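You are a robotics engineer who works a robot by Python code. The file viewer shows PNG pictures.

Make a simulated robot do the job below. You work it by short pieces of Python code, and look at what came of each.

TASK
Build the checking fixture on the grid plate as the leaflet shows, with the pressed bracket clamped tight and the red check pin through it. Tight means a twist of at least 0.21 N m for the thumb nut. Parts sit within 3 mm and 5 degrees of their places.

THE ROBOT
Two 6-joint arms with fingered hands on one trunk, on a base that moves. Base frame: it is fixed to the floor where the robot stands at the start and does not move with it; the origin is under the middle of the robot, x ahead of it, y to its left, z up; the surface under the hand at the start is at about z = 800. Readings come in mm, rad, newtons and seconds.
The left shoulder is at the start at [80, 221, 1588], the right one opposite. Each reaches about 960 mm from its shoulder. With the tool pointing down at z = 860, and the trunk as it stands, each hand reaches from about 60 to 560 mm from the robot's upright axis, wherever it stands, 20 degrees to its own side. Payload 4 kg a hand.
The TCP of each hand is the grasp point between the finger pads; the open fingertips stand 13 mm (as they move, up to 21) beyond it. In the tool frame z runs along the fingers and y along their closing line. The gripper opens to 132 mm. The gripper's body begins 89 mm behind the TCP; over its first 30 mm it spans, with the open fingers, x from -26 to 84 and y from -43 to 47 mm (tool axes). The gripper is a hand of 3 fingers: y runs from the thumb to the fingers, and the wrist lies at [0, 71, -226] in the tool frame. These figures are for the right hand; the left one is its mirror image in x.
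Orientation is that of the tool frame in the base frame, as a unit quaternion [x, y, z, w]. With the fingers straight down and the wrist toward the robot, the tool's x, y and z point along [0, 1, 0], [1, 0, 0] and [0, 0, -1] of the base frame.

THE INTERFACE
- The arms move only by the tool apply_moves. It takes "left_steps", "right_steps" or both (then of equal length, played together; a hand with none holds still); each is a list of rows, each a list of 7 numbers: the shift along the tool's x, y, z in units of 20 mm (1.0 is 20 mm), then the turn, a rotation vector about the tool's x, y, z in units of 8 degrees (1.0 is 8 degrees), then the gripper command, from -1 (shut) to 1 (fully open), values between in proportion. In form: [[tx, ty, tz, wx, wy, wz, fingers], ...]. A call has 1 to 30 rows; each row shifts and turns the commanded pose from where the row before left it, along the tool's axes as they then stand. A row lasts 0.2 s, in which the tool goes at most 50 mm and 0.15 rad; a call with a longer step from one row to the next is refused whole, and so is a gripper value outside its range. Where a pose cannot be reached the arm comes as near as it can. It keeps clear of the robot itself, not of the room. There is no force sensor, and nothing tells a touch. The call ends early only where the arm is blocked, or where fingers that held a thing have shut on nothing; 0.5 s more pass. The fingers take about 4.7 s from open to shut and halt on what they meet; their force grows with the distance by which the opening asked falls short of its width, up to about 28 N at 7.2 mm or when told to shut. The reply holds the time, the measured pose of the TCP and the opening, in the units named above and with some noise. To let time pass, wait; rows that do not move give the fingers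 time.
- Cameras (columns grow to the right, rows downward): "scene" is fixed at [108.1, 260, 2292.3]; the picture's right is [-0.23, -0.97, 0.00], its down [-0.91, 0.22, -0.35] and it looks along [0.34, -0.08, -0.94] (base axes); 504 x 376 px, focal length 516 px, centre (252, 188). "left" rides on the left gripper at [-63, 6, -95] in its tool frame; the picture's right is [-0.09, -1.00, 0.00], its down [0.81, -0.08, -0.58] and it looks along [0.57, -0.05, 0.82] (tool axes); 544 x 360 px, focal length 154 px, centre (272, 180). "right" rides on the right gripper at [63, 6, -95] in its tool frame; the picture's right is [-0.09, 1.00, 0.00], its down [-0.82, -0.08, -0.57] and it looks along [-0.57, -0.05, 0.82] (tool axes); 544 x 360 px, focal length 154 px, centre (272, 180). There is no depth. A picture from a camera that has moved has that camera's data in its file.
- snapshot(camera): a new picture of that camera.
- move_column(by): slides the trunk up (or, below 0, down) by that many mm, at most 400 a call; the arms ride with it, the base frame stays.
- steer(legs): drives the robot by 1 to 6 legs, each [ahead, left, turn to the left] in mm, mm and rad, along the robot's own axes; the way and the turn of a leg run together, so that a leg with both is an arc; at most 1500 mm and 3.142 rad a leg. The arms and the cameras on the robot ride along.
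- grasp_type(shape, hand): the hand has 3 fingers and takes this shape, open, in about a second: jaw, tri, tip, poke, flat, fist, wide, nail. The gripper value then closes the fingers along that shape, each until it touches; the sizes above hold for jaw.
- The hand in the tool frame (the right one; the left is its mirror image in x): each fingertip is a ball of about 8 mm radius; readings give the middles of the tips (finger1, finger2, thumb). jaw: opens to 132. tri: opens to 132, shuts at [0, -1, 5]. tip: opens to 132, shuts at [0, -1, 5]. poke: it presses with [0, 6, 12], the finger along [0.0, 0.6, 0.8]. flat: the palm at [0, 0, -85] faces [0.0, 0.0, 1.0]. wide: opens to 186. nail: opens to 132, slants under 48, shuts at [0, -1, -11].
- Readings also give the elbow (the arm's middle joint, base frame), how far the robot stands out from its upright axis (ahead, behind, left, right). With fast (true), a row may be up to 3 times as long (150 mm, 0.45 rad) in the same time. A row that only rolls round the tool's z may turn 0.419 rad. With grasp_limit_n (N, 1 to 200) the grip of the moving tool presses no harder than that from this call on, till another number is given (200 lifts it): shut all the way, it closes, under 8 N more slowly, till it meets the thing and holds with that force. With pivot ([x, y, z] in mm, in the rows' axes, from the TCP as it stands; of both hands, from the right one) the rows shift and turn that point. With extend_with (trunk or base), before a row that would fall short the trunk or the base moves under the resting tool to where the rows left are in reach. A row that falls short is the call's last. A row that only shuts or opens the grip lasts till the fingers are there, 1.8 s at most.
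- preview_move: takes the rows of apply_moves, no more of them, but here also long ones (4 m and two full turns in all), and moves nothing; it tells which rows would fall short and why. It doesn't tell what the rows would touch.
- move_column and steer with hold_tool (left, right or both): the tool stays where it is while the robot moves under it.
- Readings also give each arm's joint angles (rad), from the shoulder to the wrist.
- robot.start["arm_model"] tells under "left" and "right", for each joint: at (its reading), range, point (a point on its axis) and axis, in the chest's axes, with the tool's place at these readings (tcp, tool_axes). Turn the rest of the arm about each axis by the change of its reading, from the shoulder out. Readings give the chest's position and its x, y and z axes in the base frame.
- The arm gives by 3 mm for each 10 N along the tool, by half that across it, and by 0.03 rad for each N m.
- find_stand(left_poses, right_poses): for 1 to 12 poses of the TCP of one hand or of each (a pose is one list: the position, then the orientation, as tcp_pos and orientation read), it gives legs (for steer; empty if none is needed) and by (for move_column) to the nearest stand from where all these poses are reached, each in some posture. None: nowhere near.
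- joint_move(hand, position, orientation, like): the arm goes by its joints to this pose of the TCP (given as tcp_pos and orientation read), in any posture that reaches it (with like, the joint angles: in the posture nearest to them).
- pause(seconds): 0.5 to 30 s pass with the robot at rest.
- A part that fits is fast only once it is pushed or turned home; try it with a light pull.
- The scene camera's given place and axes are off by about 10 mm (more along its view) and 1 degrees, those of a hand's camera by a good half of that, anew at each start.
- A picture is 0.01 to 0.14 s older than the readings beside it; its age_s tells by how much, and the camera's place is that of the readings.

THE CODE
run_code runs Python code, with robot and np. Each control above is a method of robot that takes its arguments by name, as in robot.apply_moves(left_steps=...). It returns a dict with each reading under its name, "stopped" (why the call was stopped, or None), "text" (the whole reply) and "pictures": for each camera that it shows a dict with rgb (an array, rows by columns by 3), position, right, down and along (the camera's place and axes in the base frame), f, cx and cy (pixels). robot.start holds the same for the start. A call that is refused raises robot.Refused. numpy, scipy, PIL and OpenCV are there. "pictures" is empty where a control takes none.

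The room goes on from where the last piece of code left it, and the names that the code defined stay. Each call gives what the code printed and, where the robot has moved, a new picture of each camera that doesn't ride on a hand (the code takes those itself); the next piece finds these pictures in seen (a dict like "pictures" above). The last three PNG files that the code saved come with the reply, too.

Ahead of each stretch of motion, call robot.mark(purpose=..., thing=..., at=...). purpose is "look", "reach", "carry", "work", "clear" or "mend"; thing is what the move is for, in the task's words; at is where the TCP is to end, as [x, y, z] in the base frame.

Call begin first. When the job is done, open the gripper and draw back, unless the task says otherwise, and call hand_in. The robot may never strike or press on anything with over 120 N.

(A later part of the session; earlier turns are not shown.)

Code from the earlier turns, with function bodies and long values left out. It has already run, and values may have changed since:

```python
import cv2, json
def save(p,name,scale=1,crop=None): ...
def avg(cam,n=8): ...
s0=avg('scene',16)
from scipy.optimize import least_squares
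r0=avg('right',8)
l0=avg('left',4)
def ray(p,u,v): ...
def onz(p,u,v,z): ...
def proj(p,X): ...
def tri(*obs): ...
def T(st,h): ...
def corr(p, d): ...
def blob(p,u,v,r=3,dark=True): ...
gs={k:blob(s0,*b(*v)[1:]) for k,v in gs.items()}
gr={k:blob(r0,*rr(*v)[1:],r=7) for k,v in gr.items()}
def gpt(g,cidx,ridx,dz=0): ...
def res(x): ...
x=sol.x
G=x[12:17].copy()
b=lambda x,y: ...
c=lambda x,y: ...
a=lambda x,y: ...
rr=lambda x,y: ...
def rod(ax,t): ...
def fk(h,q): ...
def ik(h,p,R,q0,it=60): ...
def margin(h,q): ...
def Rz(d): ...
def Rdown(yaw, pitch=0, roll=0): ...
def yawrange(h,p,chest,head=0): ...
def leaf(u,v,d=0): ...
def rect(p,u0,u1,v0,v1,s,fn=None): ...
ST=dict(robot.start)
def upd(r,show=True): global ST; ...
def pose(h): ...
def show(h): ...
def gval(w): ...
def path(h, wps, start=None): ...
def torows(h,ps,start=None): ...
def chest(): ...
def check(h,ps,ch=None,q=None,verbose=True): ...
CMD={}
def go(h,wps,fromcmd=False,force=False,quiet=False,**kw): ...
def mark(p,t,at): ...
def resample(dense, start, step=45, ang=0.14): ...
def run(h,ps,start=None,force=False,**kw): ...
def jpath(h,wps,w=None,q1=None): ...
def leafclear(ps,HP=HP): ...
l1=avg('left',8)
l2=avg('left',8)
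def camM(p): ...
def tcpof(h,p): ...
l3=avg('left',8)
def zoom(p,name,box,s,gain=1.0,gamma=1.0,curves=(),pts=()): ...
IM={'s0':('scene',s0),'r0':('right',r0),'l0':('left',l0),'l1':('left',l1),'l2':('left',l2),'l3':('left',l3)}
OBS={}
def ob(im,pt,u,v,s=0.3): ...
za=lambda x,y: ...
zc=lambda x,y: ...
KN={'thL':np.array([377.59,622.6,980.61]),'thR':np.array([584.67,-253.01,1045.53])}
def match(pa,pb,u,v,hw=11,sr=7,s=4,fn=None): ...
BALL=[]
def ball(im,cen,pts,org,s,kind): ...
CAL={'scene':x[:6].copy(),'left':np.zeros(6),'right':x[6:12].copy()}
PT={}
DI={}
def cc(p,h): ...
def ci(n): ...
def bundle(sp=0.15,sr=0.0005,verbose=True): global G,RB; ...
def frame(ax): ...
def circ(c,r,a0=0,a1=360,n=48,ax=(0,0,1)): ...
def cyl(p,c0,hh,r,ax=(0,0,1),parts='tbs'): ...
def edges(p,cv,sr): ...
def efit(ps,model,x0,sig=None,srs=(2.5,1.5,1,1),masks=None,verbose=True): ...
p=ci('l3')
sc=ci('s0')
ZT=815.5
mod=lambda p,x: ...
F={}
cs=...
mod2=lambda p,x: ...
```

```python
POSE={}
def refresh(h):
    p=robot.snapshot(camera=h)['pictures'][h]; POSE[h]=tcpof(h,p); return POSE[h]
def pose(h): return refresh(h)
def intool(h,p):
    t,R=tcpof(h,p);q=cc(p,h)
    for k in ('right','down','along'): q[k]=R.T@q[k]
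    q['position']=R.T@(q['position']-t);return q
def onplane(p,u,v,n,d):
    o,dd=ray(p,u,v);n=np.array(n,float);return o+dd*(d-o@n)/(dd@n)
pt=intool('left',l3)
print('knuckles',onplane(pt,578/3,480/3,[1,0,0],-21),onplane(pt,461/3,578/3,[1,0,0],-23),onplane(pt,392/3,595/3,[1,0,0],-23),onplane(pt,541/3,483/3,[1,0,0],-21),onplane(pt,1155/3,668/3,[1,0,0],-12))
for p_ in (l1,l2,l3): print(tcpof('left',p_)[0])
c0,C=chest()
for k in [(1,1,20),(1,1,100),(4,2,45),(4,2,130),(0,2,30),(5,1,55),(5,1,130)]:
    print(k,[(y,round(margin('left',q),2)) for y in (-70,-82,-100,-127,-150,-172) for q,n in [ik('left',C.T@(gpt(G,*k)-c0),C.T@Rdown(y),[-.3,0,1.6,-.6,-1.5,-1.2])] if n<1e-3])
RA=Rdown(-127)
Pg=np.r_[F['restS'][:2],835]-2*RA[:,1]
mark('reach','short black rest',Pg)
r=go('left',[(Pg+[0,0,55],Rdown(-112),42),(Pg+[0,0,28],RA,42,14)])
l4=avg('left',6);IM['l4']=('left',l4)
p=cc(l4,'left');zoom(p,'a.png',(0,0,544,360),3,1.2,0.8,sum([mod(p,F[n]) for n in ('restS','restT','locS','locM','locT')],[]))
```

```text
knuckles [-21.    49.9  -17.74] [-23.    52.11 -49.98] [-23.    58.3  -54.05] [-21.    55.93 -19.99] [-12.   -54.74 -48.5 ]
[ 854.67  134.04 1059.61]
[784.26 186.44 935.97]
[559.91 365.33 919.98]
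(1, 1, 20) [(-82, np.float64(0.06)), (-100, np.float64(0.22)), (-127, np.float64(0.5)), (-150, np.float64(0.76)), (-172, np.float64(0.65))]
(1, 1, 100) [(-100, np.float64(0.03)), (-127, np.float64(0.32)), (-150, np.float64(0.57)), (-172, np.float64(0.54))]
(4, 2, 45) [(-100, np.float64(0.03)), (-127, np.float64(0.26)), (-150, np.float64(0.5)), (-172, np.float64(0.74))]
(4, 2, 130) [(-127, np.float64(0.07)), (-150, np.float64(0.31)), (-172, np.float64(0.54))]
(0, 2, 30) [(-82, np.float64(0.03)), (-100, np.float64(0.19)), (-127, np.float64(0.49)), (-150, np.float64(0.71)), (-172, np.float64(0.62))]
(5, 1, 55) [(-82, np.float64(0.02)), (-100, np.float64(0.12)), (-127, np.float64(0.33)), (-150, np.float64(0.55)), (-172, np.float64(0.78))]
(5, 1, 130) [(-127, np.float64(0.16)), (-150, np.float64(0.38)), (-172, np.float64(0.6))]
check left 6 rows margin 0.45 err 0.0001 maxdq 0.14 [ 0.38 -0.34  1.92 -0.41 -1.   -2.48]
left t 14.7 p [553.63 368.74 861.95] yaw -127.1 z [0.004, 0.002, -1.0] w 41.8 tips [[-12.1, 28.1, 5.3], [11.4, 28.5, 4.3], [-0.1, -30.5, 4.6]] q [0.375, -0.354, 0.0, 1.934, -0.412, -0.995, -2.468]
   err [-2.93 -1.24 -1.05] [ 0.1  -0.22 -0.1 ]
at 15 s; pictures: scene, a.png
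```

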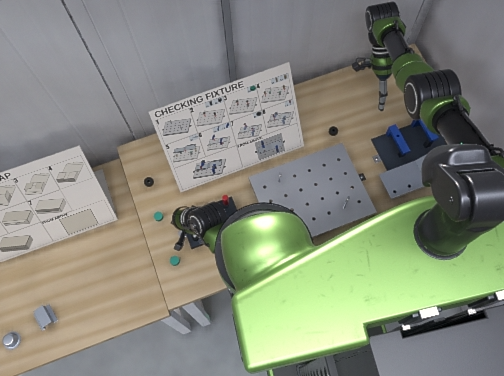

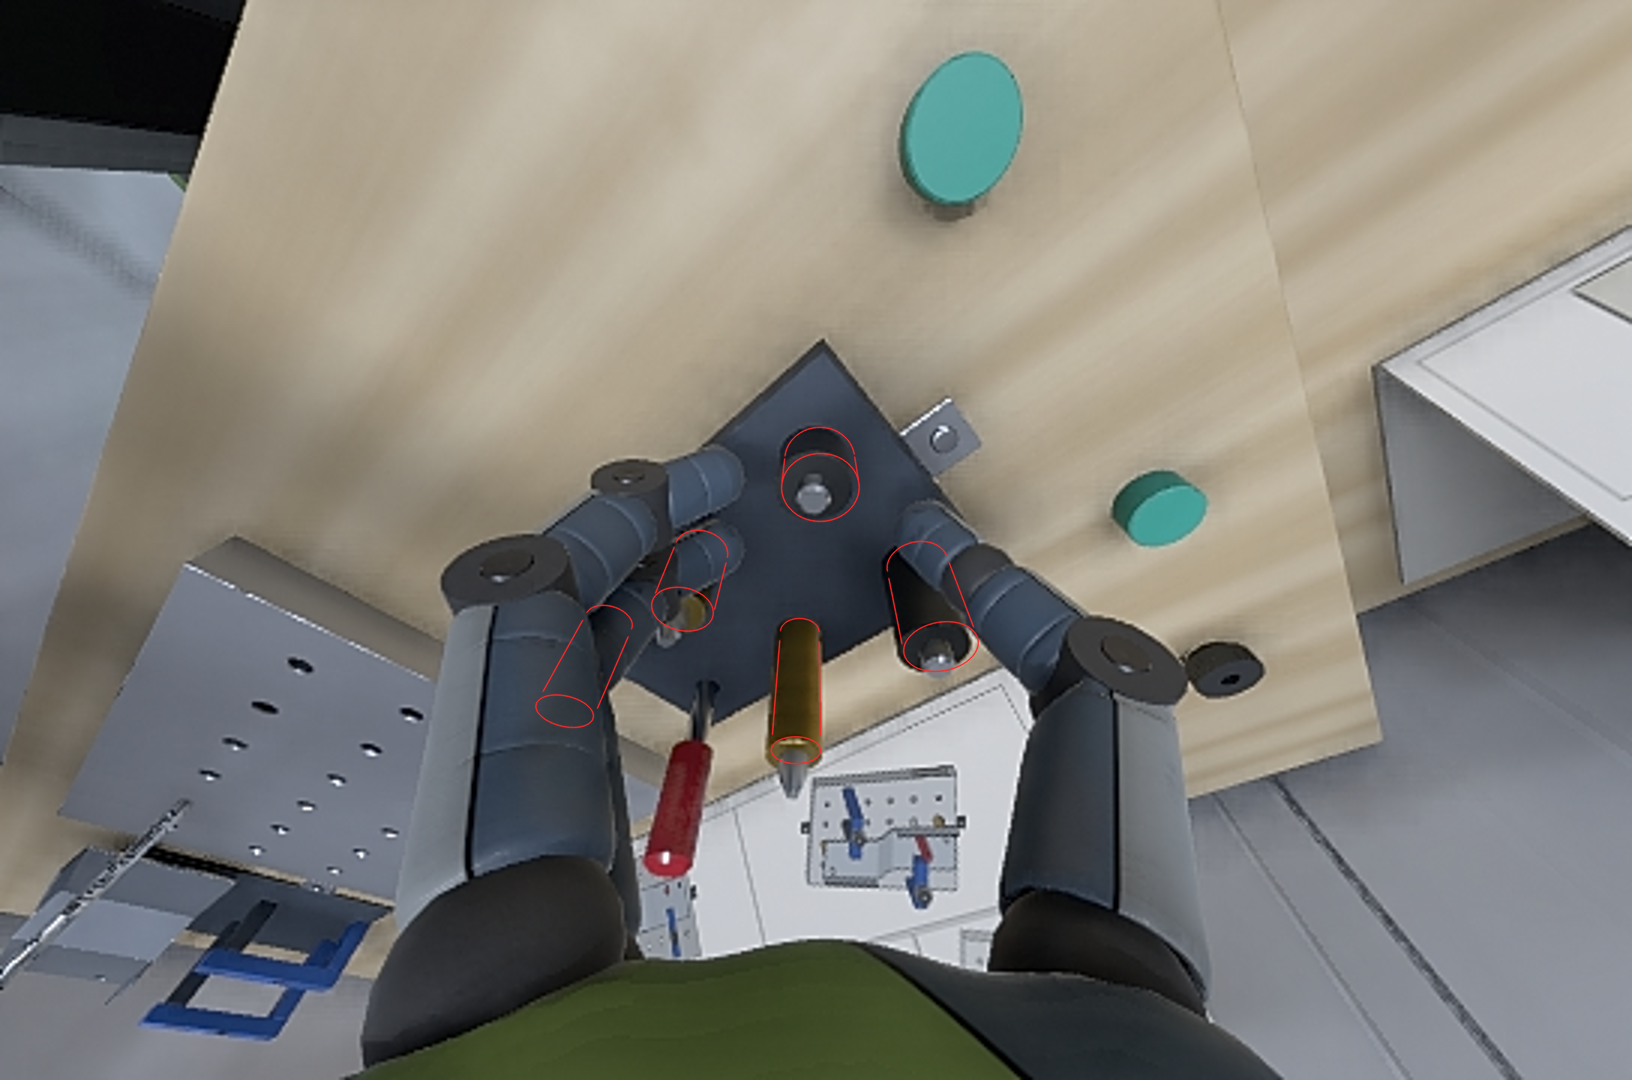

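```python
for k,v in {(0,3):(300,666),(1,3):(264,708),(2,3):(235,745),(3,3):(210,775),(0,2):(411,714),(1,2):(371,750),(2,2):(337,780),(3,2):(305,805),(4,2):(280,829),(5,2):(256,850),(3,1):(389,833),(4,1):(360,853),(5,1):(334,871)}.items(): ob('l4',('g',)+k,v[0]/3,v[1]/3,0.4)
for k,v in {'spigS':(813,496),'spigT':(937,662),'tscrew':(944,440),'nutL':(1232,679),'pc':(60,813)}.items(): ob('l4',k,v[0]/3,v[1]/3,0.4)
def circen(p,c,r,srs=(2.5,1.5,1),rs=1):
    x=efit([p],lambda p,x:[circ([x[0],x[1],c[2]],x[2])],[c[0],c[1],r],[20,20,rs],srs=srs,verbose=False); return proj(p,[x[0],x[1],c[2]]),x
for n in ('l3','l4'):
    uv,x_=circen(ci(n),[502,443.8,812.8],13.8);print(x_);ob(n,'g2',*uv,0.15)
bundle()
for k in ('spigS','spigT','g2','nutL','tscrew'): print(k,PT[k])
mod5=lambda p,x:cyl(p,[x[0],x[1],x[4]],x[2],x[3])
F['restS']=efit([ci('l3'),ci('l4')],mod5,[555.3,368.4,20,12,816.5])
ZT=F['restS'][4]
F['locT']=efit([ci('l4')],mod,[623,316.5,56,10])
for n in ('restT','locS','locM'): F[n]=efit([ci('l3')],mod,F[n])
p=ci('l4');zoom(p,'a.png',(190,105,350,305),6,1.3,0.7,sum([mod(p,F[n]) for n in ('restS','restT','locS','locT')],[]))
```

```text
[502.05 443.88  13.73]
[500.9  442.79  13.48]
s0 42 rms 0.22 [] 
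r0 12 rms 0.11 [] [-0.    0.   -0.   -0.    0.01  0.  ]
l3 27 rms 0.15 [] [ 0.02  0.01 -0.    0.02 -0.17  0.06]
l2 26 rms 0.10 [] [-0.03 -0.02  0.01 -0.06  0.16 -0.31]
l1 14 rms 0.09 [] [ 0.01  0.   -0.    0.02 -0.11  0.16]
l4 19 rms 0.22 [] [ 0.    0.01 -0.    0.11  0.08  0.02]
scene [ 0.19 -1.64 -0.08] [  1.61  -4.35 -18.79] sd [0.21 0.2  0.08] [5.53 5.72 1.63]
left [-0.51 -0.01  0.16] [-0.12 -2.1  -8.31] sd [0.07 0.08 0.08] [0.34 0.31 0.54]
right [-0.66  0.65  0.15] [-0.33 -1.12  0.59] sd [0.19 0.29 0.15] [0.97 0.61 0.69]
G [606.9   -2.21 820.58] 8.25296873294305 [0.55 0.46 0.53] balls [8.06 8.62] cost 46.646052960034964
spigS [552.87 368.53 843.73]
spigT [613.18 377.09 866.86]
g2 [500.59 443.93 815.42]
nutL [768.27 481.78 814.37]
tscrew [576.23 409.11 806.49]
fit [553.29 368.54  19.14  11.86 818.48] sd [0.12 0.06 0.34 0.05 0.4 ] n 180 med 0.17
fit [621.29 317.52  56.87   9.92] sd [0.17 0.14 0.14 0.06] n 88 med 0.10
fit [613.15 377.42  42.55  11.95] sd [0.19 0.09 0.31 0.08] n 91 med 0.12
fit [562.2  309.12  32.42  10.11] sd [0.14 0.09 0.39 0.06] n 88 med 0.12
fit [570.71 249.65  44.69   9.95] sd [0.11 0.13 0.22 0.06] n 89 med 0.13
at 15 s; pictures: a.png
```

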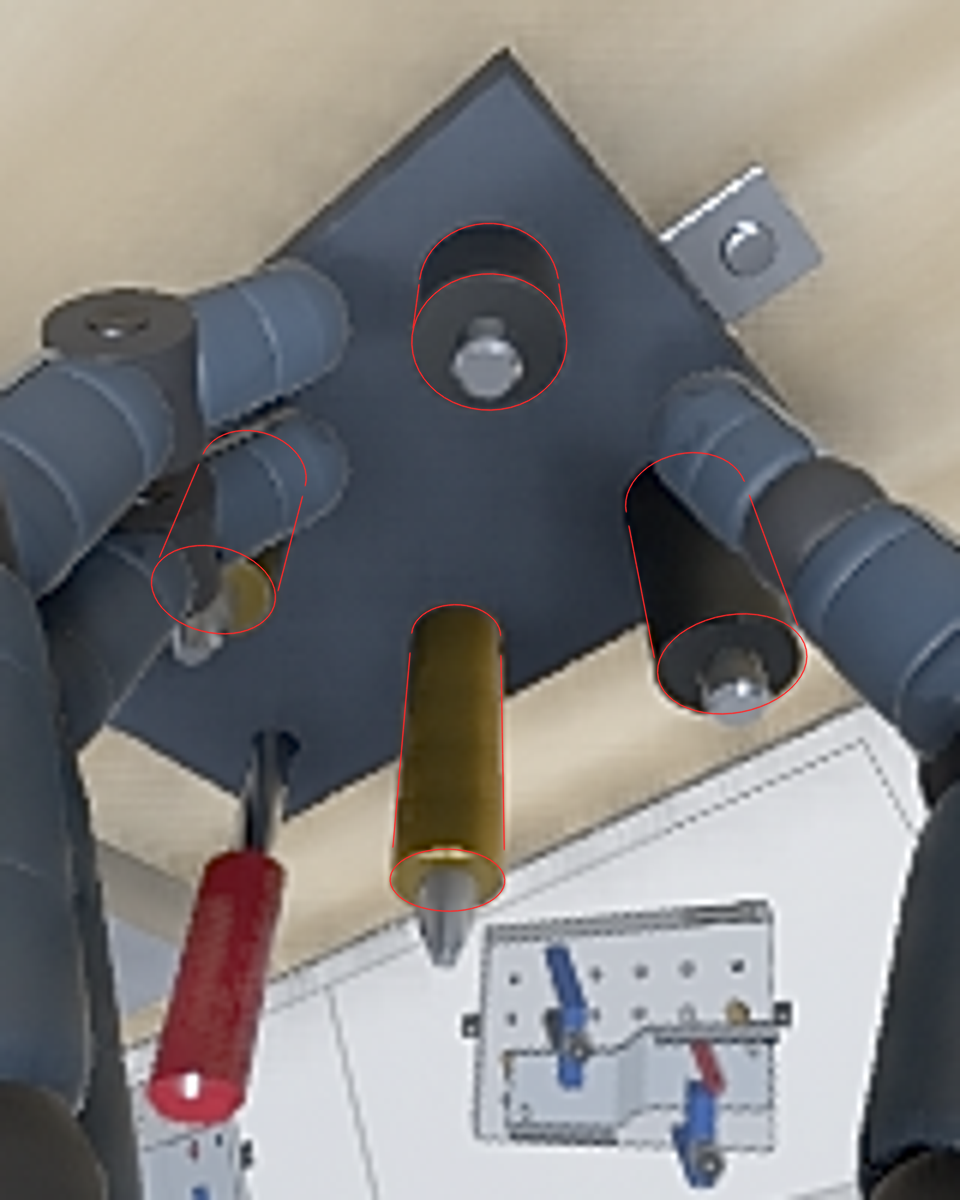

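```python
Pg=np.r_[F['restS'][:2],836]-2*RA[:,1]
mark('reach','short black rest',Pg)
r=go('left',[(Pg,RA,42,10)])
e=pose('left')[0]-Pg
if np.abs(e).max()<1.8:
    r=go('left',[(None,None,0)],fromcmd=True,grasp_limit_n=20); print(r['text'])
l5=avg('left',6)
p=cc(l5,'left');zoom(p,'a.png',(170,110,380,260),7,1.3,0.7,mod(p,F['restS']))
```

```text
check left 3 rows margin 0.54 err 0.0000 maxdq 0.04 [ 0.38 -0.33  1.84 -0.43 -0.93 -2.44]
left t 15.9 p [554.52 371.47 834.9 ] yaw -126.9 z [0.003, 0.001, -1.0] w 41.8 tips [[-12.1, 28.1, 5.3], [11.4, 28.5, 4.3], [-0.1, -30.5, 4.6]] q [0.384, -0.342, 0.0, 1.845, -0.429, -0.922, -2.44]
   err [ 0.03  1.34 -1.1 ] [ 0.08 -0.16  0.07]
check left 1 rows margin 0.56 err 0.0001 maxdq 0.01 [ 0.38 -0.33  1.84 -0.43 -0.93 -2.45]
left t 17.9 p [554.14 371.78 834.2 ] yaw -127.0 z [0.001, -0.001, -1.0] w 16.1 tips [[-12.7, 14.2, 5.3], [11.3, 16.1, 5.5], [-0.1, -16.1, 2.7]] q [0.382, -0.34, 0.0, 1.843, -0.428, -0.925, -2.44]
   err [-0.35  1.65 -1.8 ] [-0.06 -0.07 -0.  ]
time: 17.9
left_tcp_pos: [555.4, 369.2, 833.5]
left_orientation: [0.948, -0.317, 0.0, 0.0]
left_width: 16.1
left_shape: jaw
left_fingertips: [[-12.7, 14.2, 5.3], [11.3, 16.1, 5.5], [-0.1, -16.1, 2.7]]
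left_joint angles: [0.382, -0.34, 0.0, 1.843, -0.428, -0.925, -2.44]
left_elbow: [194.4, 185.6, 1121.7]
right_tcp_pos: [856.9, -254.8, 951.0]
right_orientation: [0.707, 0.707, -0.002, -0.002]
right_width: 132.0
right_shape: jaw
right_fingertips: [[11.8, 73.6, 5.0], [-12.0, 73.9, 5.3], [-0.2, -75.5, 4.8]]
right_joint angles: [0.051, 0.963, 0.0, 0.34, -0.037, -2.004, -0.054]
right_elbow: [606.2, -235.5, 1305.8]
left joints allow a turn about the tool's z of: [0.349, -1.745]
trunk travel left (down, up): [-740.0, 100.0]
robot x, y, heading: [198.4, 3.0, 0.002]
stands out: [788.0, 290.0, 426.0, 296.0]
chest position: [202.3, -0.0, 1487.4]
chest axes: [[1.0, 0.0001, -0.0024], [-0.0001, 1.0, 0.0001], [0.0024, -0.0001, 1.0]]
at 18 s; pictures: scene, a.png
```

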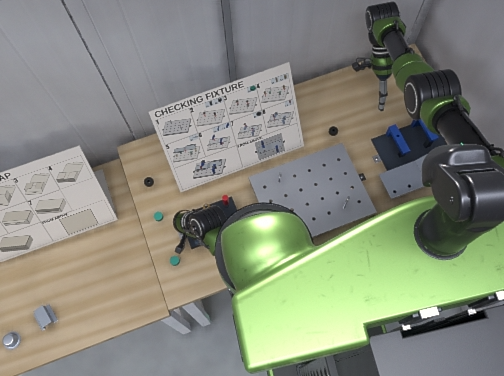

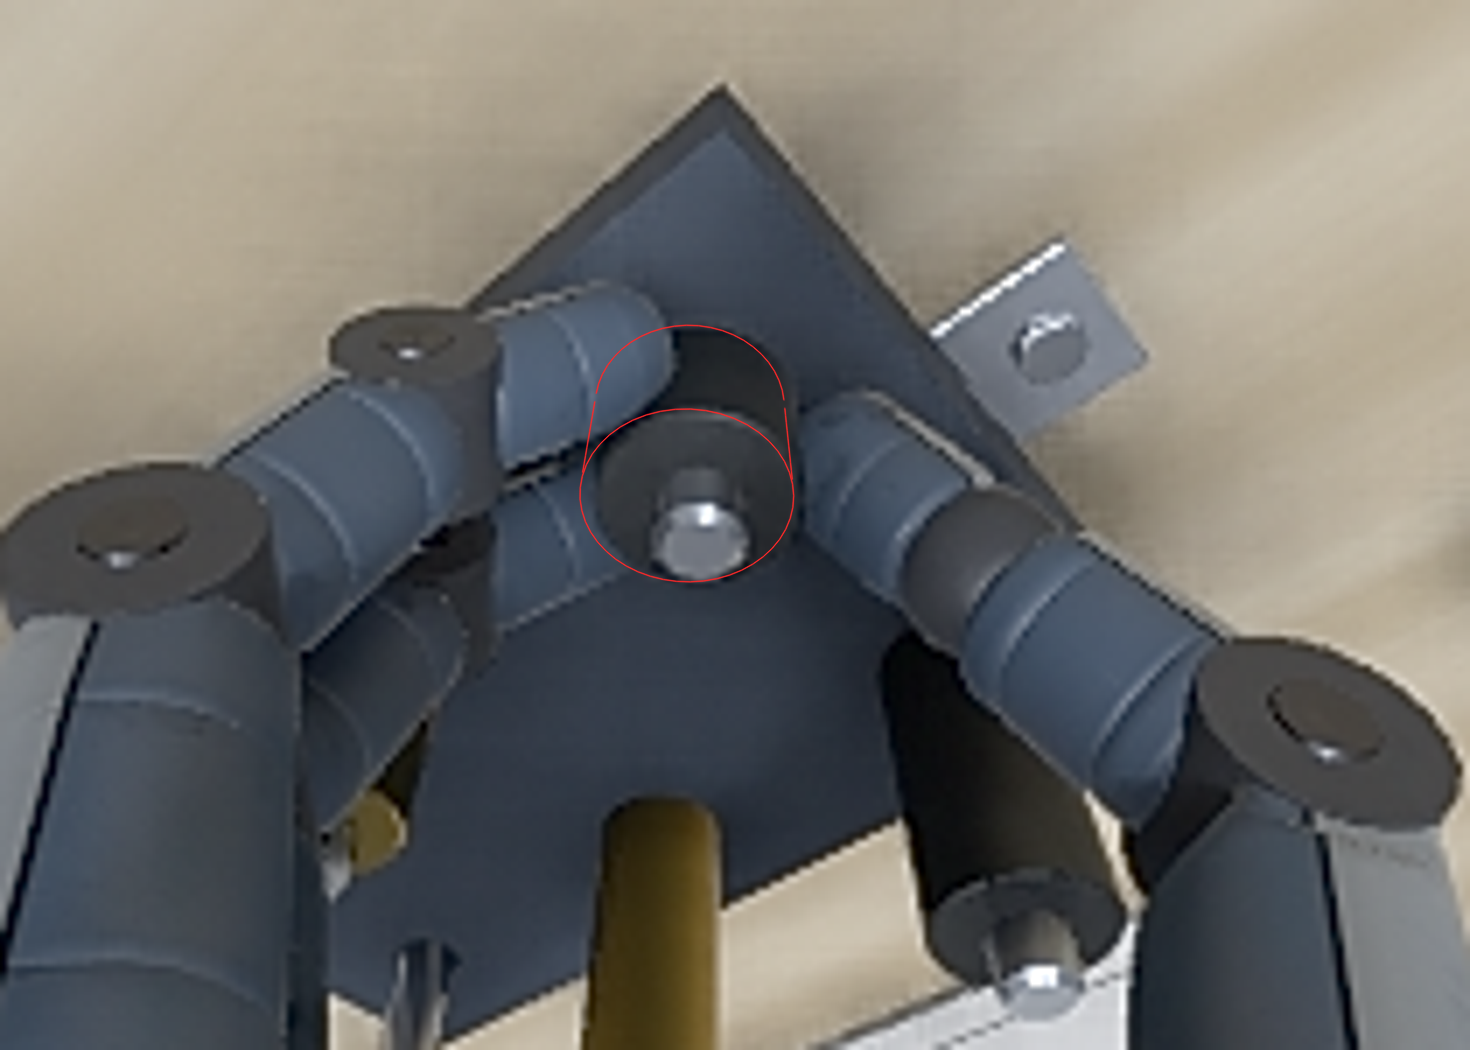

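```python
sc=ci('s0')
print('red top',tri((ci('l4'),190+197/6,105+1098/6),(sc,*zc(882,156))))
print('stud1 top',tri((ci('l3'),2/6,1158/6),(sc,135+1017/7,130+300/7)))
H=gpt(G,1,1);print(H)
p0,R0=pose('left');off=p0-np.r_[F['restS'][:2],ZT];print(off)
mark('carry','short black rest',H+off)
r=go('left',[(p0+[0,0,24],RA,0,8),(p0+[0,-5,70],RA,0,25),([562,335,935],RA,0,35),([606,130,940],RA,0,40),(H+off+[-3,12,85],RA,0,30),(H+off+[0,0,60],RA,0,25),(H+off+[0,0,26],RA,0,14)])
l6=avg('left',6);IM['l6']=('left',l6)
def gridc(r=5.3): return [circ(gpt(G,i,j),r) for i in range(6) for j in range(4)]
p=cc(l6,'left');zoom(p,'a.png',(0,0,544,360),3,1.1,0.8,gridc());zoom(p,'b.png',(170,110,380,260),7,1.3,0.7)
```

```text
red top (array([629.68, 258.64, 894.35]), array([0.05, 0.05]))
stud1 top (array([671.48,  82.18, 886.98]), array([0.27, 0.27]))
[620.88  75.6  820.58]
[ 0.85  3.25 15.71]
check left 20 rows margin 0.33 err 0.0001 maxdq 0.14 [-0.58 -0.05  1.67 -0.69 -1.56 -1.65]
left t 22.3 p [621.12  78.13 862.3 ] yaw -127.0 z [-0.002, -0.0, -1.0] w 16.6 tips [[-12.7, 14.2, 5.3], [12.2, 14.7, 5.0], [-0.1, -16.1, 2.7]] q [-0.588, -0.059, 0.0, 1.676, -0.696, -1.569, -1.644]
   err [-0.61 -0.71  0.  ] [-0.02  0.12 -0.01]
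at 22 s; pictures: scene, a.png, b.png
```

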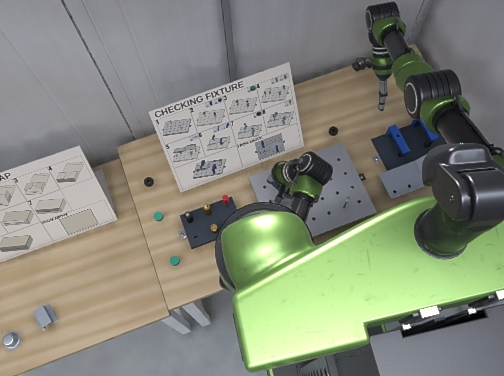

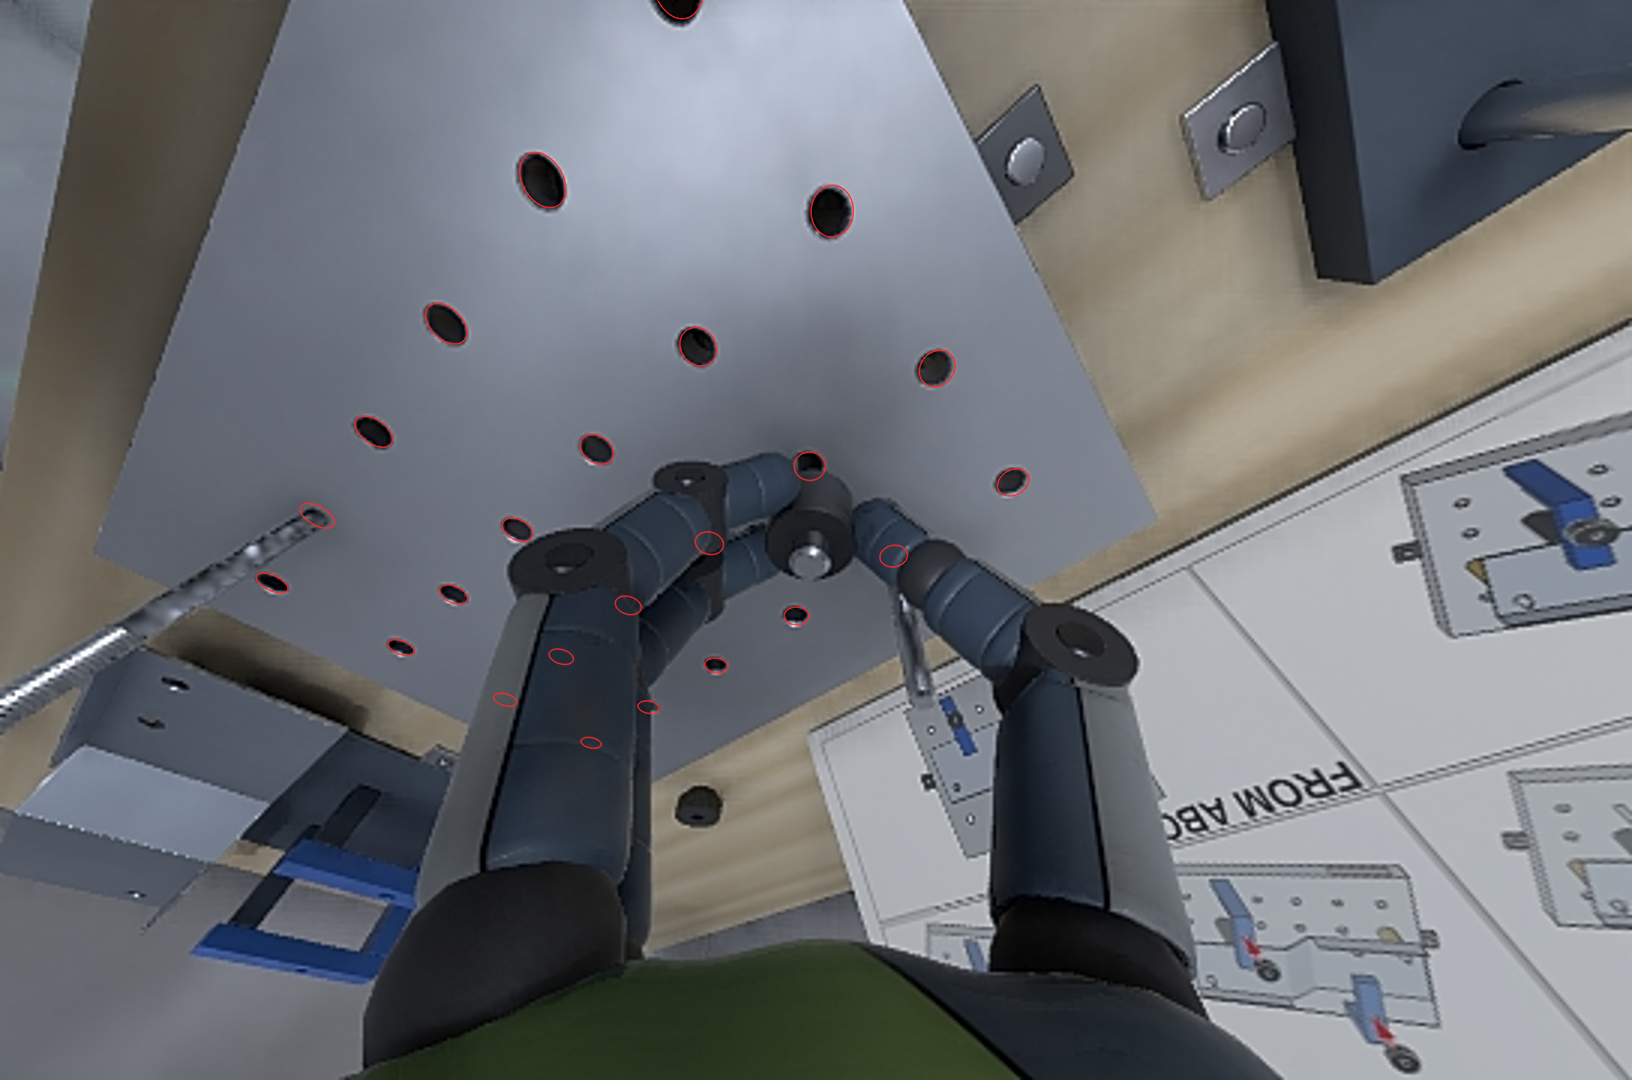

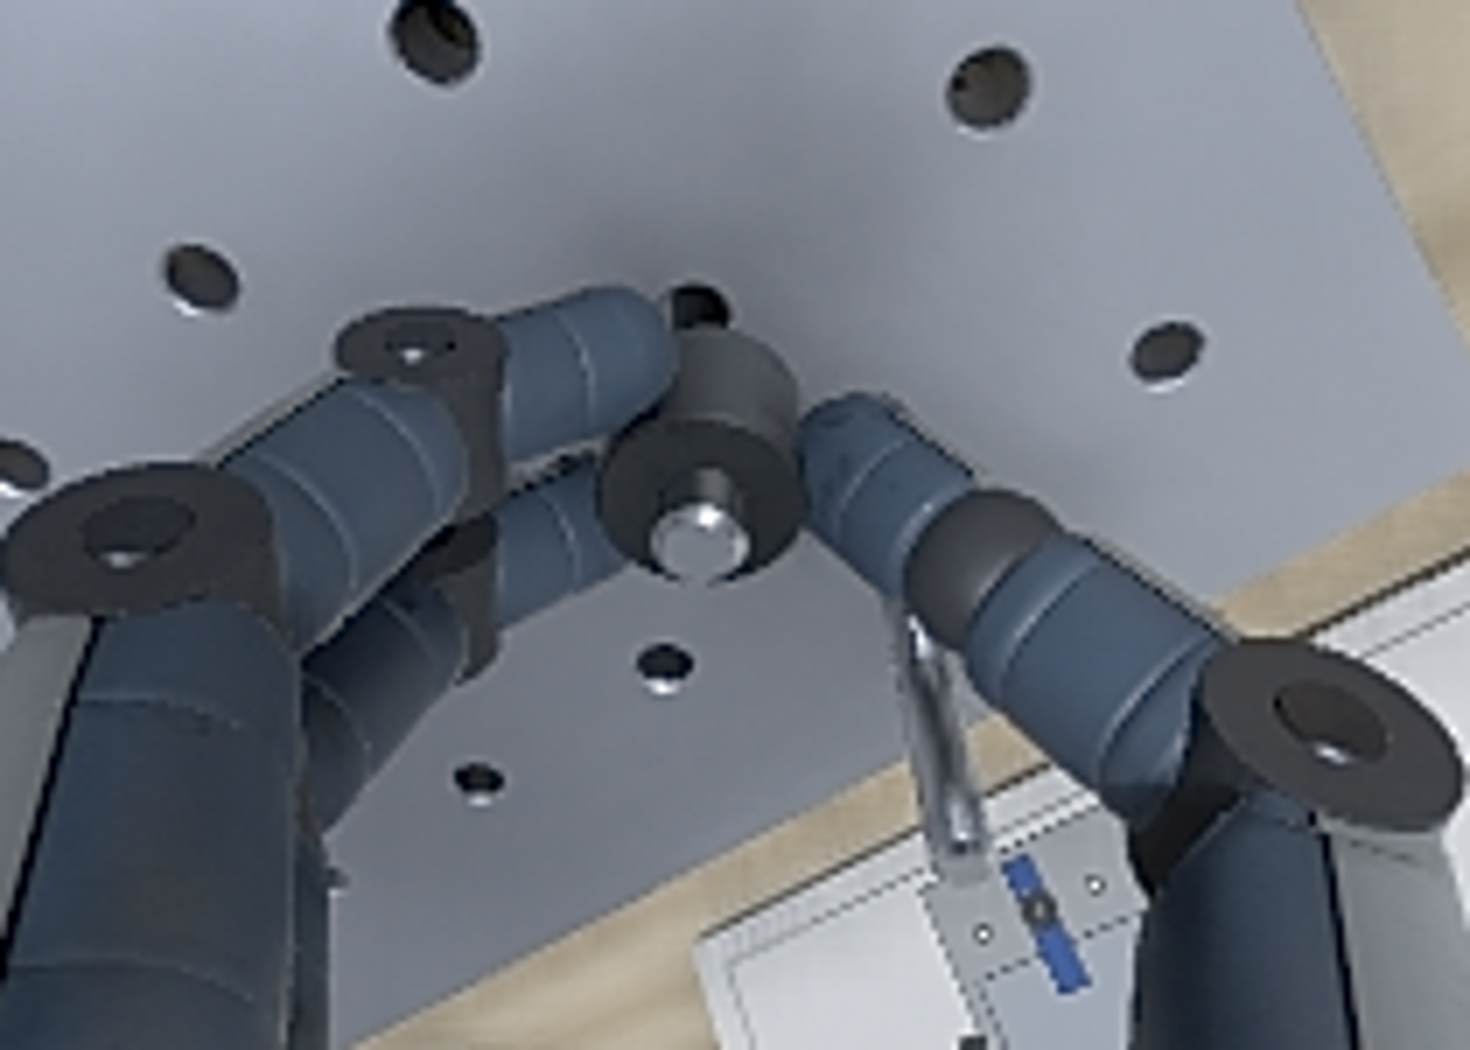

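```python
def addholes(n,ks,s=0.2):
    p=ci(n)
    for k in ks:
        uv,x_=circen(p,gpt(G,*k),5.3,srs=(1.5,1,1),rs=0.3);ob(n,('g',)+k,*uv,s)
addholes('l6',[(2,3),(3,3),(5,3),(0,2),(1,2),(2,2),(3,2),(4,2),(5,2),(0,1),(0,0),(2,0),(3,0),(1,3)])
ob('l6','pc',93/3,553/3,.4);ob('l6','nutR',699/3,817/3,.4);ob('l6','bh1',176/3,684/3,.5);ob('l6','bh2',152/3,722/3,.5)
bundle(sp=0.3,sr=0.001)
p=ci('l6')
def restm(hh,r=12,rs=5,hs=8):
    def m(p,x):
        ax=np.array([x[3]/57.3,x[4]/57.3,1]);cs=cyl(p,x[:3],hh,r,ax);return cs
    return m
def fmask(h,p,tips,grow=1.0):
    # distal links of the three fingers
    q=intool(h,p);M=np.zeros((360,544),np.uint8)
    for i,t in enumerate(tips):
        t=np.array(t,float)
        if i==1: continue
        for s in np.linspace(0,1,8):
            X=t+s*np.array([0,22*np.sign(t[1]),-20]);uv=proj(q,X);cv2.circle(M,tuple(int(v) for v in uv),int(round((8.3+grow)*q['f']/((X-q['position'])@q['along']))),1,-1)
    return M>0
p['mask']=fmask('left',l6,ST['left_fingertips'])
t,R=pose('left')
xr=efit([p],restm(20),np.r_[t-off+[1,1,0],0,0],[5,5,1,3,3])
H=gpt(G,1,1);print('hole',H,'offset',xr[:3]-H,'in tool',R.T@(xr[:3]-t))
zoom(p,'b.png',(235,135,305,205),16,1.3,0.7,restm(20)(p,xr)+[circ(H,5.3)])
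```

```text
s0 42 rms 0.23 [] 
r0 12 rms 0.10 [] [-0.01  0.   -0.01 -0.03  0.06  0.01]
l3 27 rms 0.14 [] [ 0.01  0.01 -0.03 -0.01 -0.32  0.15]
l2 26 rms 0.05 [] [-0.04 -0.03  0.02 -0.14  0.24 -0.55]
l1 14 rms 0.04 [] [ 0.01 -0.   -0.    0.03 -0.17  0.23]
l4 19 rms 0.27 [] [ 0.03  0.01 -0.03  0.23  0.08  0.16]
l6 18 rms 0.15 [] [-0.02  0.03  0.03  0.12  0.08 -0.13]
scene [ 0.08 -1.69 -0.07] [  3.4   -7.06 -20.12] sd [0.2  0.19 0.08] [5.42 5.62 1.5 ]
left [-0.55  0.02  0.25] [-0.3  -2.03 -8.88] sd [0.07 0.06 0.07] [0.32 0.29 0.49]
right [-0.77  0.68  0.12] [-0.4  -1.16  0.35] sd [0.19 0.25 0.15] [0.89 0.6  0.68]
G [606.7   -2.72 820.28] 8.25251950330383 [0.44 0.36 0.5 ] balls [7.92 8.48] cost 50.81421078204921
fit [622.67  76.16 844.35   0.3   -3.71] sd [0.29 0.14 0.35 0.65 0.49] n 61 med 0.11
hole [620.67  75.09 820.28] offset [ 2.    1.07 24.07] in tool [ 2.46  0.61 17.94]
at 22 s; pictures: b.png
```

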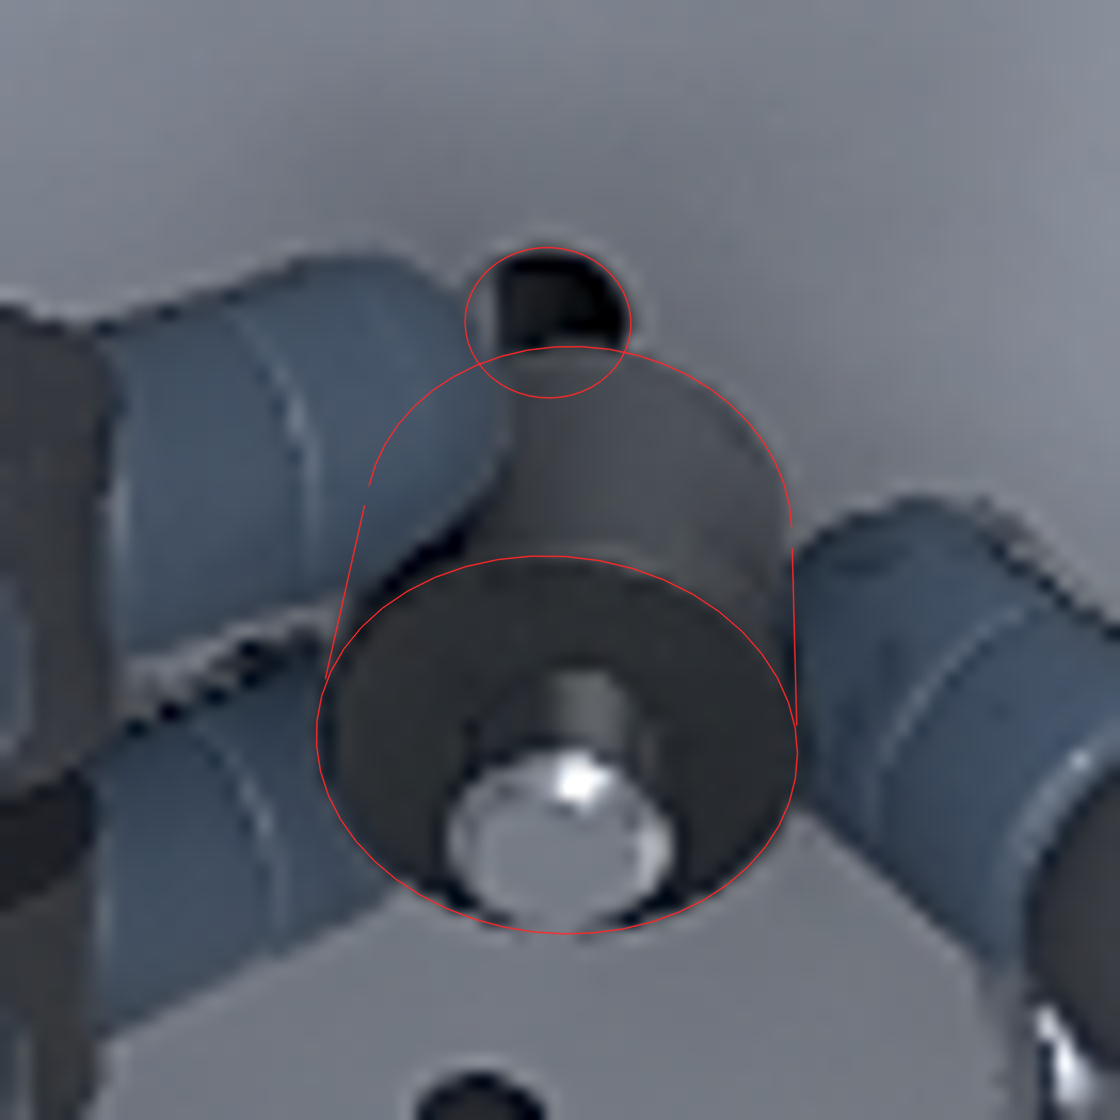

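```python
def restm(hh):
    def m(p,x):
        ax=np.array([x[3]/57.3,x[4]/57.3,1]);ax/=np.linalg.norm(ax)
        return cyl(p,x[:3],hh,x[5],ax)+[circ(x[:3]+ax*(hh+x[6]),x[7],ax=ax,n=30)]
    return m
x4=efit([ci('l4'),ci('l3')],restm(20),np.r_[F['restS'][:2],ZT,0,0,12,6,5],[5,5,2,.5,.5,.3,3,1])
x6=efit([p],restm(20),np.r_[xr[:2]-[1,0],846.0,0,0,x4[5:]],[5,5,.3,3,3,.3,.3,.3],srs=(1.5,1,.8,.8))
print('offset',x6[:3]-H,'in tool',R.T@(x6[:3]-t))
p5=cc(l5,'left');p5['mask']=p['mask'];t5,R5=tcpof('left',l5)
x5=efit([p5],restm(20),np.r_[t5+x6[:3]-t,x6[3:]],[5,5,.3,3,3,.3,.3,.3],srs=(1.5,1,.8,.8));print(R5.T@(x5[:3]-t5))
zoom(p,'b.png',(245,145,295,200),18,1.6,0.7,restm(20)(p,x6)+[circ(H,5.3)]);zoom(p5,'a.png',(245,145,295,200),18,2,0.7,restm(20)(p5,x5))
```

```text
fit [553.43 368.49 818.07  -1.     0.12  11.85   6.94   4.92] sd [0.12 0.08 0.24 0.3  0.22 0.04 0.24 0.05] n 240 med 0.15
fit [621.59  76.66 845.98   1.17  -2.79  11.77   6.4    5.13] sd [0.21 0.14 0.3  0.45 0.3  0.06 0.16 0.06] n 90 med 0.10
offset [ 0.92  1.57 25.69] in tool [ 1.29  0.86 16.32]
fit [554.59 369.63 817.81  -1.47   0.19  11.64   7.75   4.98] sd [0.25 0.19 0.3  0.5  0.37 0.09 0.2  0.06] n 88 med 0.14
[ 1.63  1.45 16.39]
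at 22 s; pictures: b.png, a.png
```

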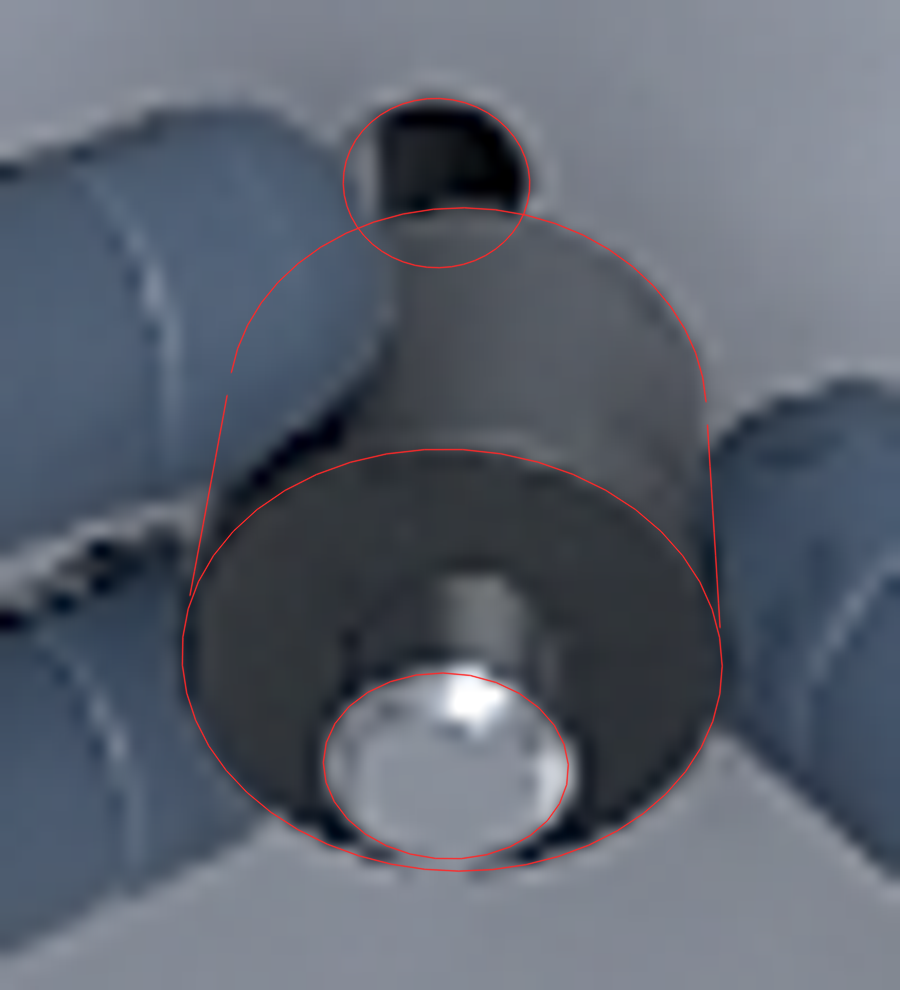

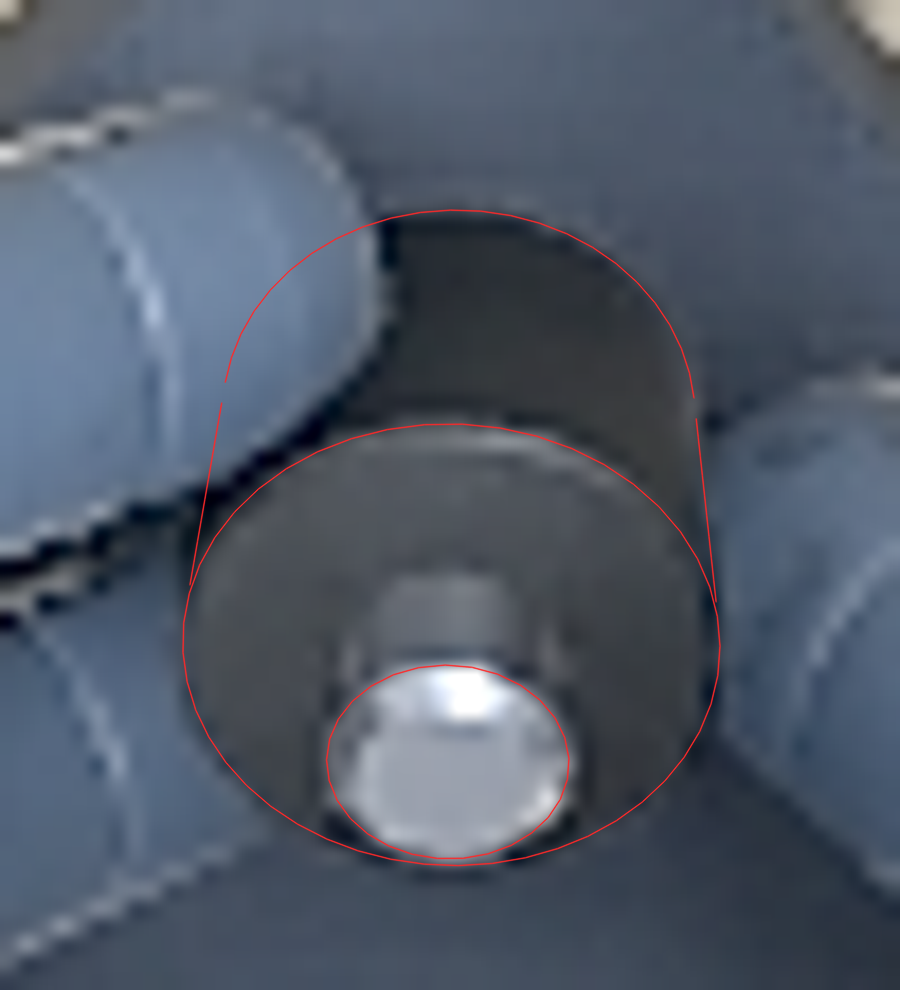

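```python
def locate(h,img,ks,verbose=True):
    # shift of this picture's pose that lays the grid on the holes
    p=cc(img,h)
    x=efit([p],lambda p,x:[circ(gpt(G,*k)+x[:3],x[3],n=28) for k in ks],[0,0,0,5.3],[3,3,3,.5],srs=(2,1,1),verbose=False)
    p['position']=p['position']-x[:3];t,R=tcpof(h,img)
    if verbose: print('pose shift',-x[:3],'r %.2f'%x[3])
    return p,t-x[:3],R
K11=[(2,3),(3,3),(0,2),(1,2),(2,2),(0,1),(0,0),(2,0),(3,0)]
tin=np.array([1.4,1.3,16.3])
p,t,R=locate('left',l6,K11);d=H-(t+R@tin);print(d)
p0,R0=pose('left');tgt=p0+d
mark('work','short black rest',tgt)
r=go('left',[(tgt+[0,0,18],RA,0,5)])
p,t,R=locate('left',avg('left',4),K11);d=H-(t+R@tin);print(d)
if np.hypot(*d[:2])<1.0:
    c_=CMD['left'][0]+d*[.6,.6,1]
    r=go('left',[(c_+[0,0,14],RA,0,4),(c_+[0,0,-2],RA,0,4)],fromcmd=True)
l7=avg('left',6);p,t,R=locate('left',l7,K11);d=H-(t+R@tin);print(d)
zoom(p,'a.png',(225,130,315,210),13,1.5,0.7,restm(20)(p,np.r_[H,0,0,11.9,7,5]))
```

```text
pose shift [0.1  0.17 0.28] r 5.26
[ -0.84  -1.32 -26.  ]
check left 2 rows margin 0.45 err 0.0001 maxdq 0.02 [-0.58 -0.05  1.64 -0.7  -1.55 -1.63]
left t 23.1 p [621.29  77.84 853.42] yaw -127.1 z [-0.002, -0.001, -1.0] w 16.6 tips [[-12.7, 14.2, 5.3], [12.2, 14.7, 5.0], [-0.1, -16.1, 2.7]] q [-0.592, -0.058, 0.0, 1.649, -0.696, -1.553, -1.625]
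   err [ 1.02  1.03 -0.88] [-0.05  0.12 -0.06]
pose shift [-0.47 -0.96  1.1 ] r 5.28
[ -0.45   0.11 -17.94]
check left 5 rows margin 0.47 err 0.0001 maxdq 0.02 [-0.58 -0.05  1.58 -0.7  -1.5  -1.59]
left t 24.4 p [620.32  76.95 836.54] yaw -127.0 z [0.0, -0.001, -1.0] w 16.6 tips [[-12.7, 14.2, 5.3], [12.2, 14.7, 5.0], [-0.1, -16.1, 2.7]] q [-0.593, -0.051, 0.0, 1.59, -0.698, -1.513, -1.588]
   err [0.31 0.08 2.18] [-0.06 -0.01 -0.03]
pose shift [-0.03 -0.87 -0.04] r 5.21
[0.05 0.91 0.07]
at 24 s; pictures: scene, a.png
```

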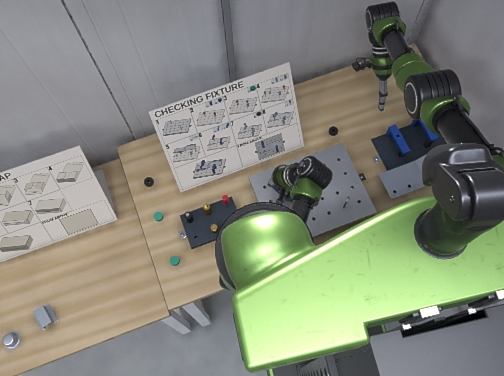

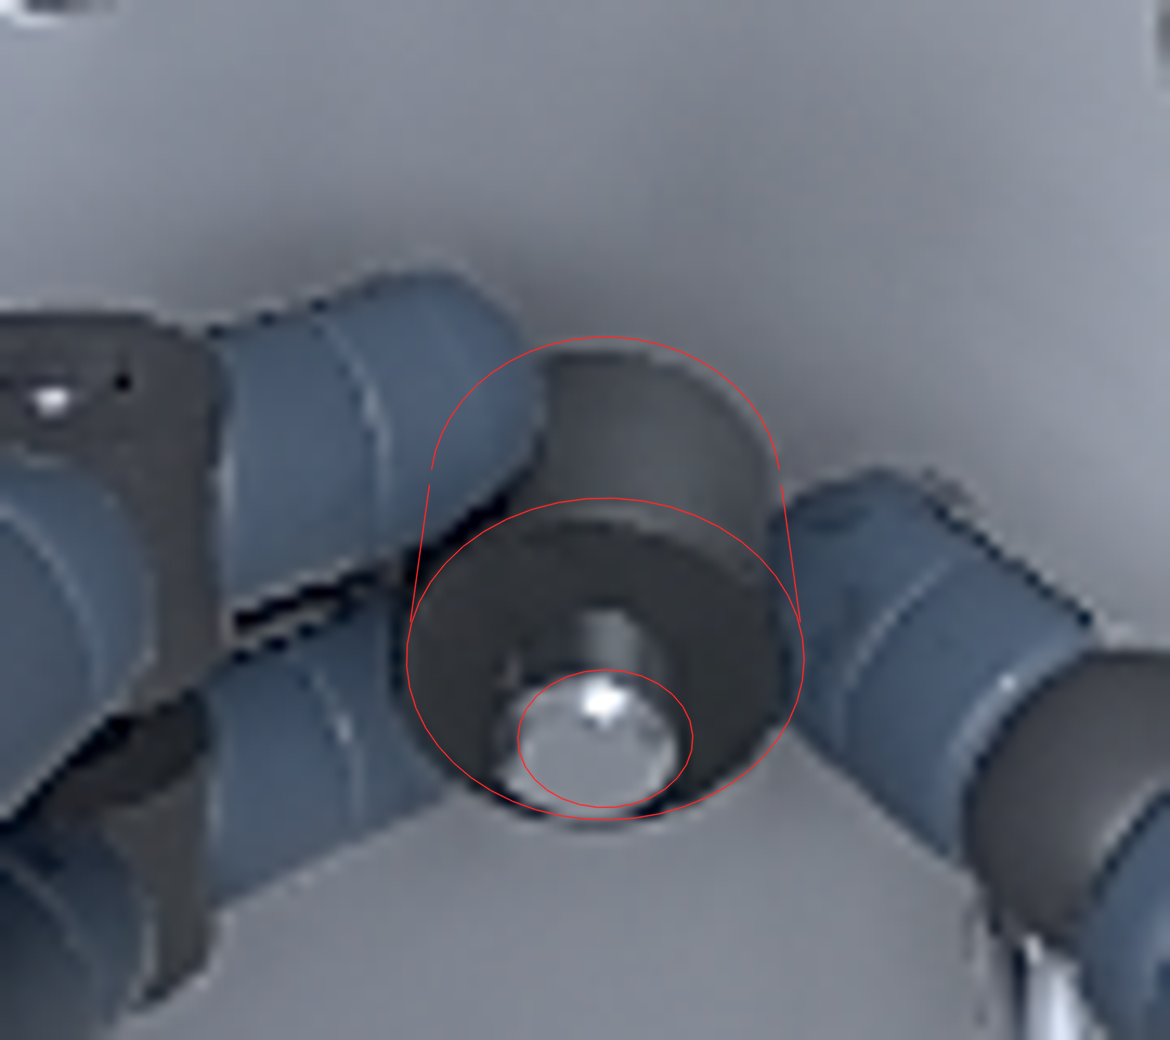

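```python
def shift(a,b,box):
    A=np.asarray(a['rgb'],np.float32).mean(2);B=np.asarray(b['rgb'],np.float32).mean(2);m=8
    A=cv2.resize(A[box[1]:box[3],box[0]:box[2]],None,fx=8,fy=8,interpolation=cv2.INTER_CUBIC);B=cv2.resize(B[box[1]-m:box[3]+m,box[0]-m:box[2]+m],None,fx=8,fy=8,interpolation=cv2.INTER_CUBIC)
    mm=cv2.matchTemplate(B,A,cv2.TM_CCOEFF_NORMED);j,i=np.unravel_index(mm.argmax(),mm.shape);return i/8-m,j/8-m,round(float(mm.max()),2)
c_=c_+[0,0.6,0]
r=go('left',[(c_+[0,0,-8],RA,0,3)],fromcmd=True)
l8=avg('left',4);p,t,R=locate('left',l8,K11);print('press',H-(t+R@tin),shift(l6,l8,(259,174,281,194)))
r=go('left',[(c_+[0,0,2.5],RA,0,4)],fromcmd=True)
l9=avg('left',4);p,t,R=locate('left',l9,K11);print('pull',H-(t+R@tin),shift(l6,l9,(259,174,281,194)))
zoom(p,'a.png',(225,130,315,210),13,1.5,0.7,restm(20)(p,np.r_[H,0,0,11.9,7,5]))
```

```text
check left 3 rows margin 0.51 err 0.0000 maxdq 0.02 [-0.58 -0.05  1.56 -0.7  -1.49 -1.58]
left t 25.3 p [621.52  76.97 835.17] yaw -127.1 z [0.002, -0.005, -1.0] w 17.3 tips [[-12.4, 14.1, 4.6], [12.2, 14.7, 5.0], [-0.1, -16.1, 2.7]] q [-0.588, -0.049, 0.0, 1.583, -0.696, -1.503, -1.588]
   err [ 1.51 -0.51  6.81] [-0.29 -0.11 -0.14]
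pose shift [-0.76 -0.49  0.1 ] r 5.22
press [-0.44  0.58  1.3 ] (np.float64(0.5), np.float64(0.75), 0.95)
check left 3 rows margin 0.50 err 0.0001 maxdq 0.01 [-0.58 -0.05  1.59 -0.7  -1.51 -1.6 ]
left t 26.3 p [620.79  76.35 839.  ] yaw -127.1 z [-0.003, -0.004, -1.0] w 17.0 tips [[-12.6, 14.5, 4.6], [12.2, 14.7, 5.0], [-0.1, -16.1, 2.7]] q [-0.588, -0.052, 0.0, 1.6, -0.695, -1.515, -1.599]
   err [ 0.79 -1.12  0.14] [-0.25  0.16 -0.12]
pose shift [ 0.19  0.39 -0.85] r 5.22
pull [-0.6   0.31 -1.57] (np.float64(0.125), np.float64(0.125), 0.97)
at 26 s; pictures: scene, a.png
```

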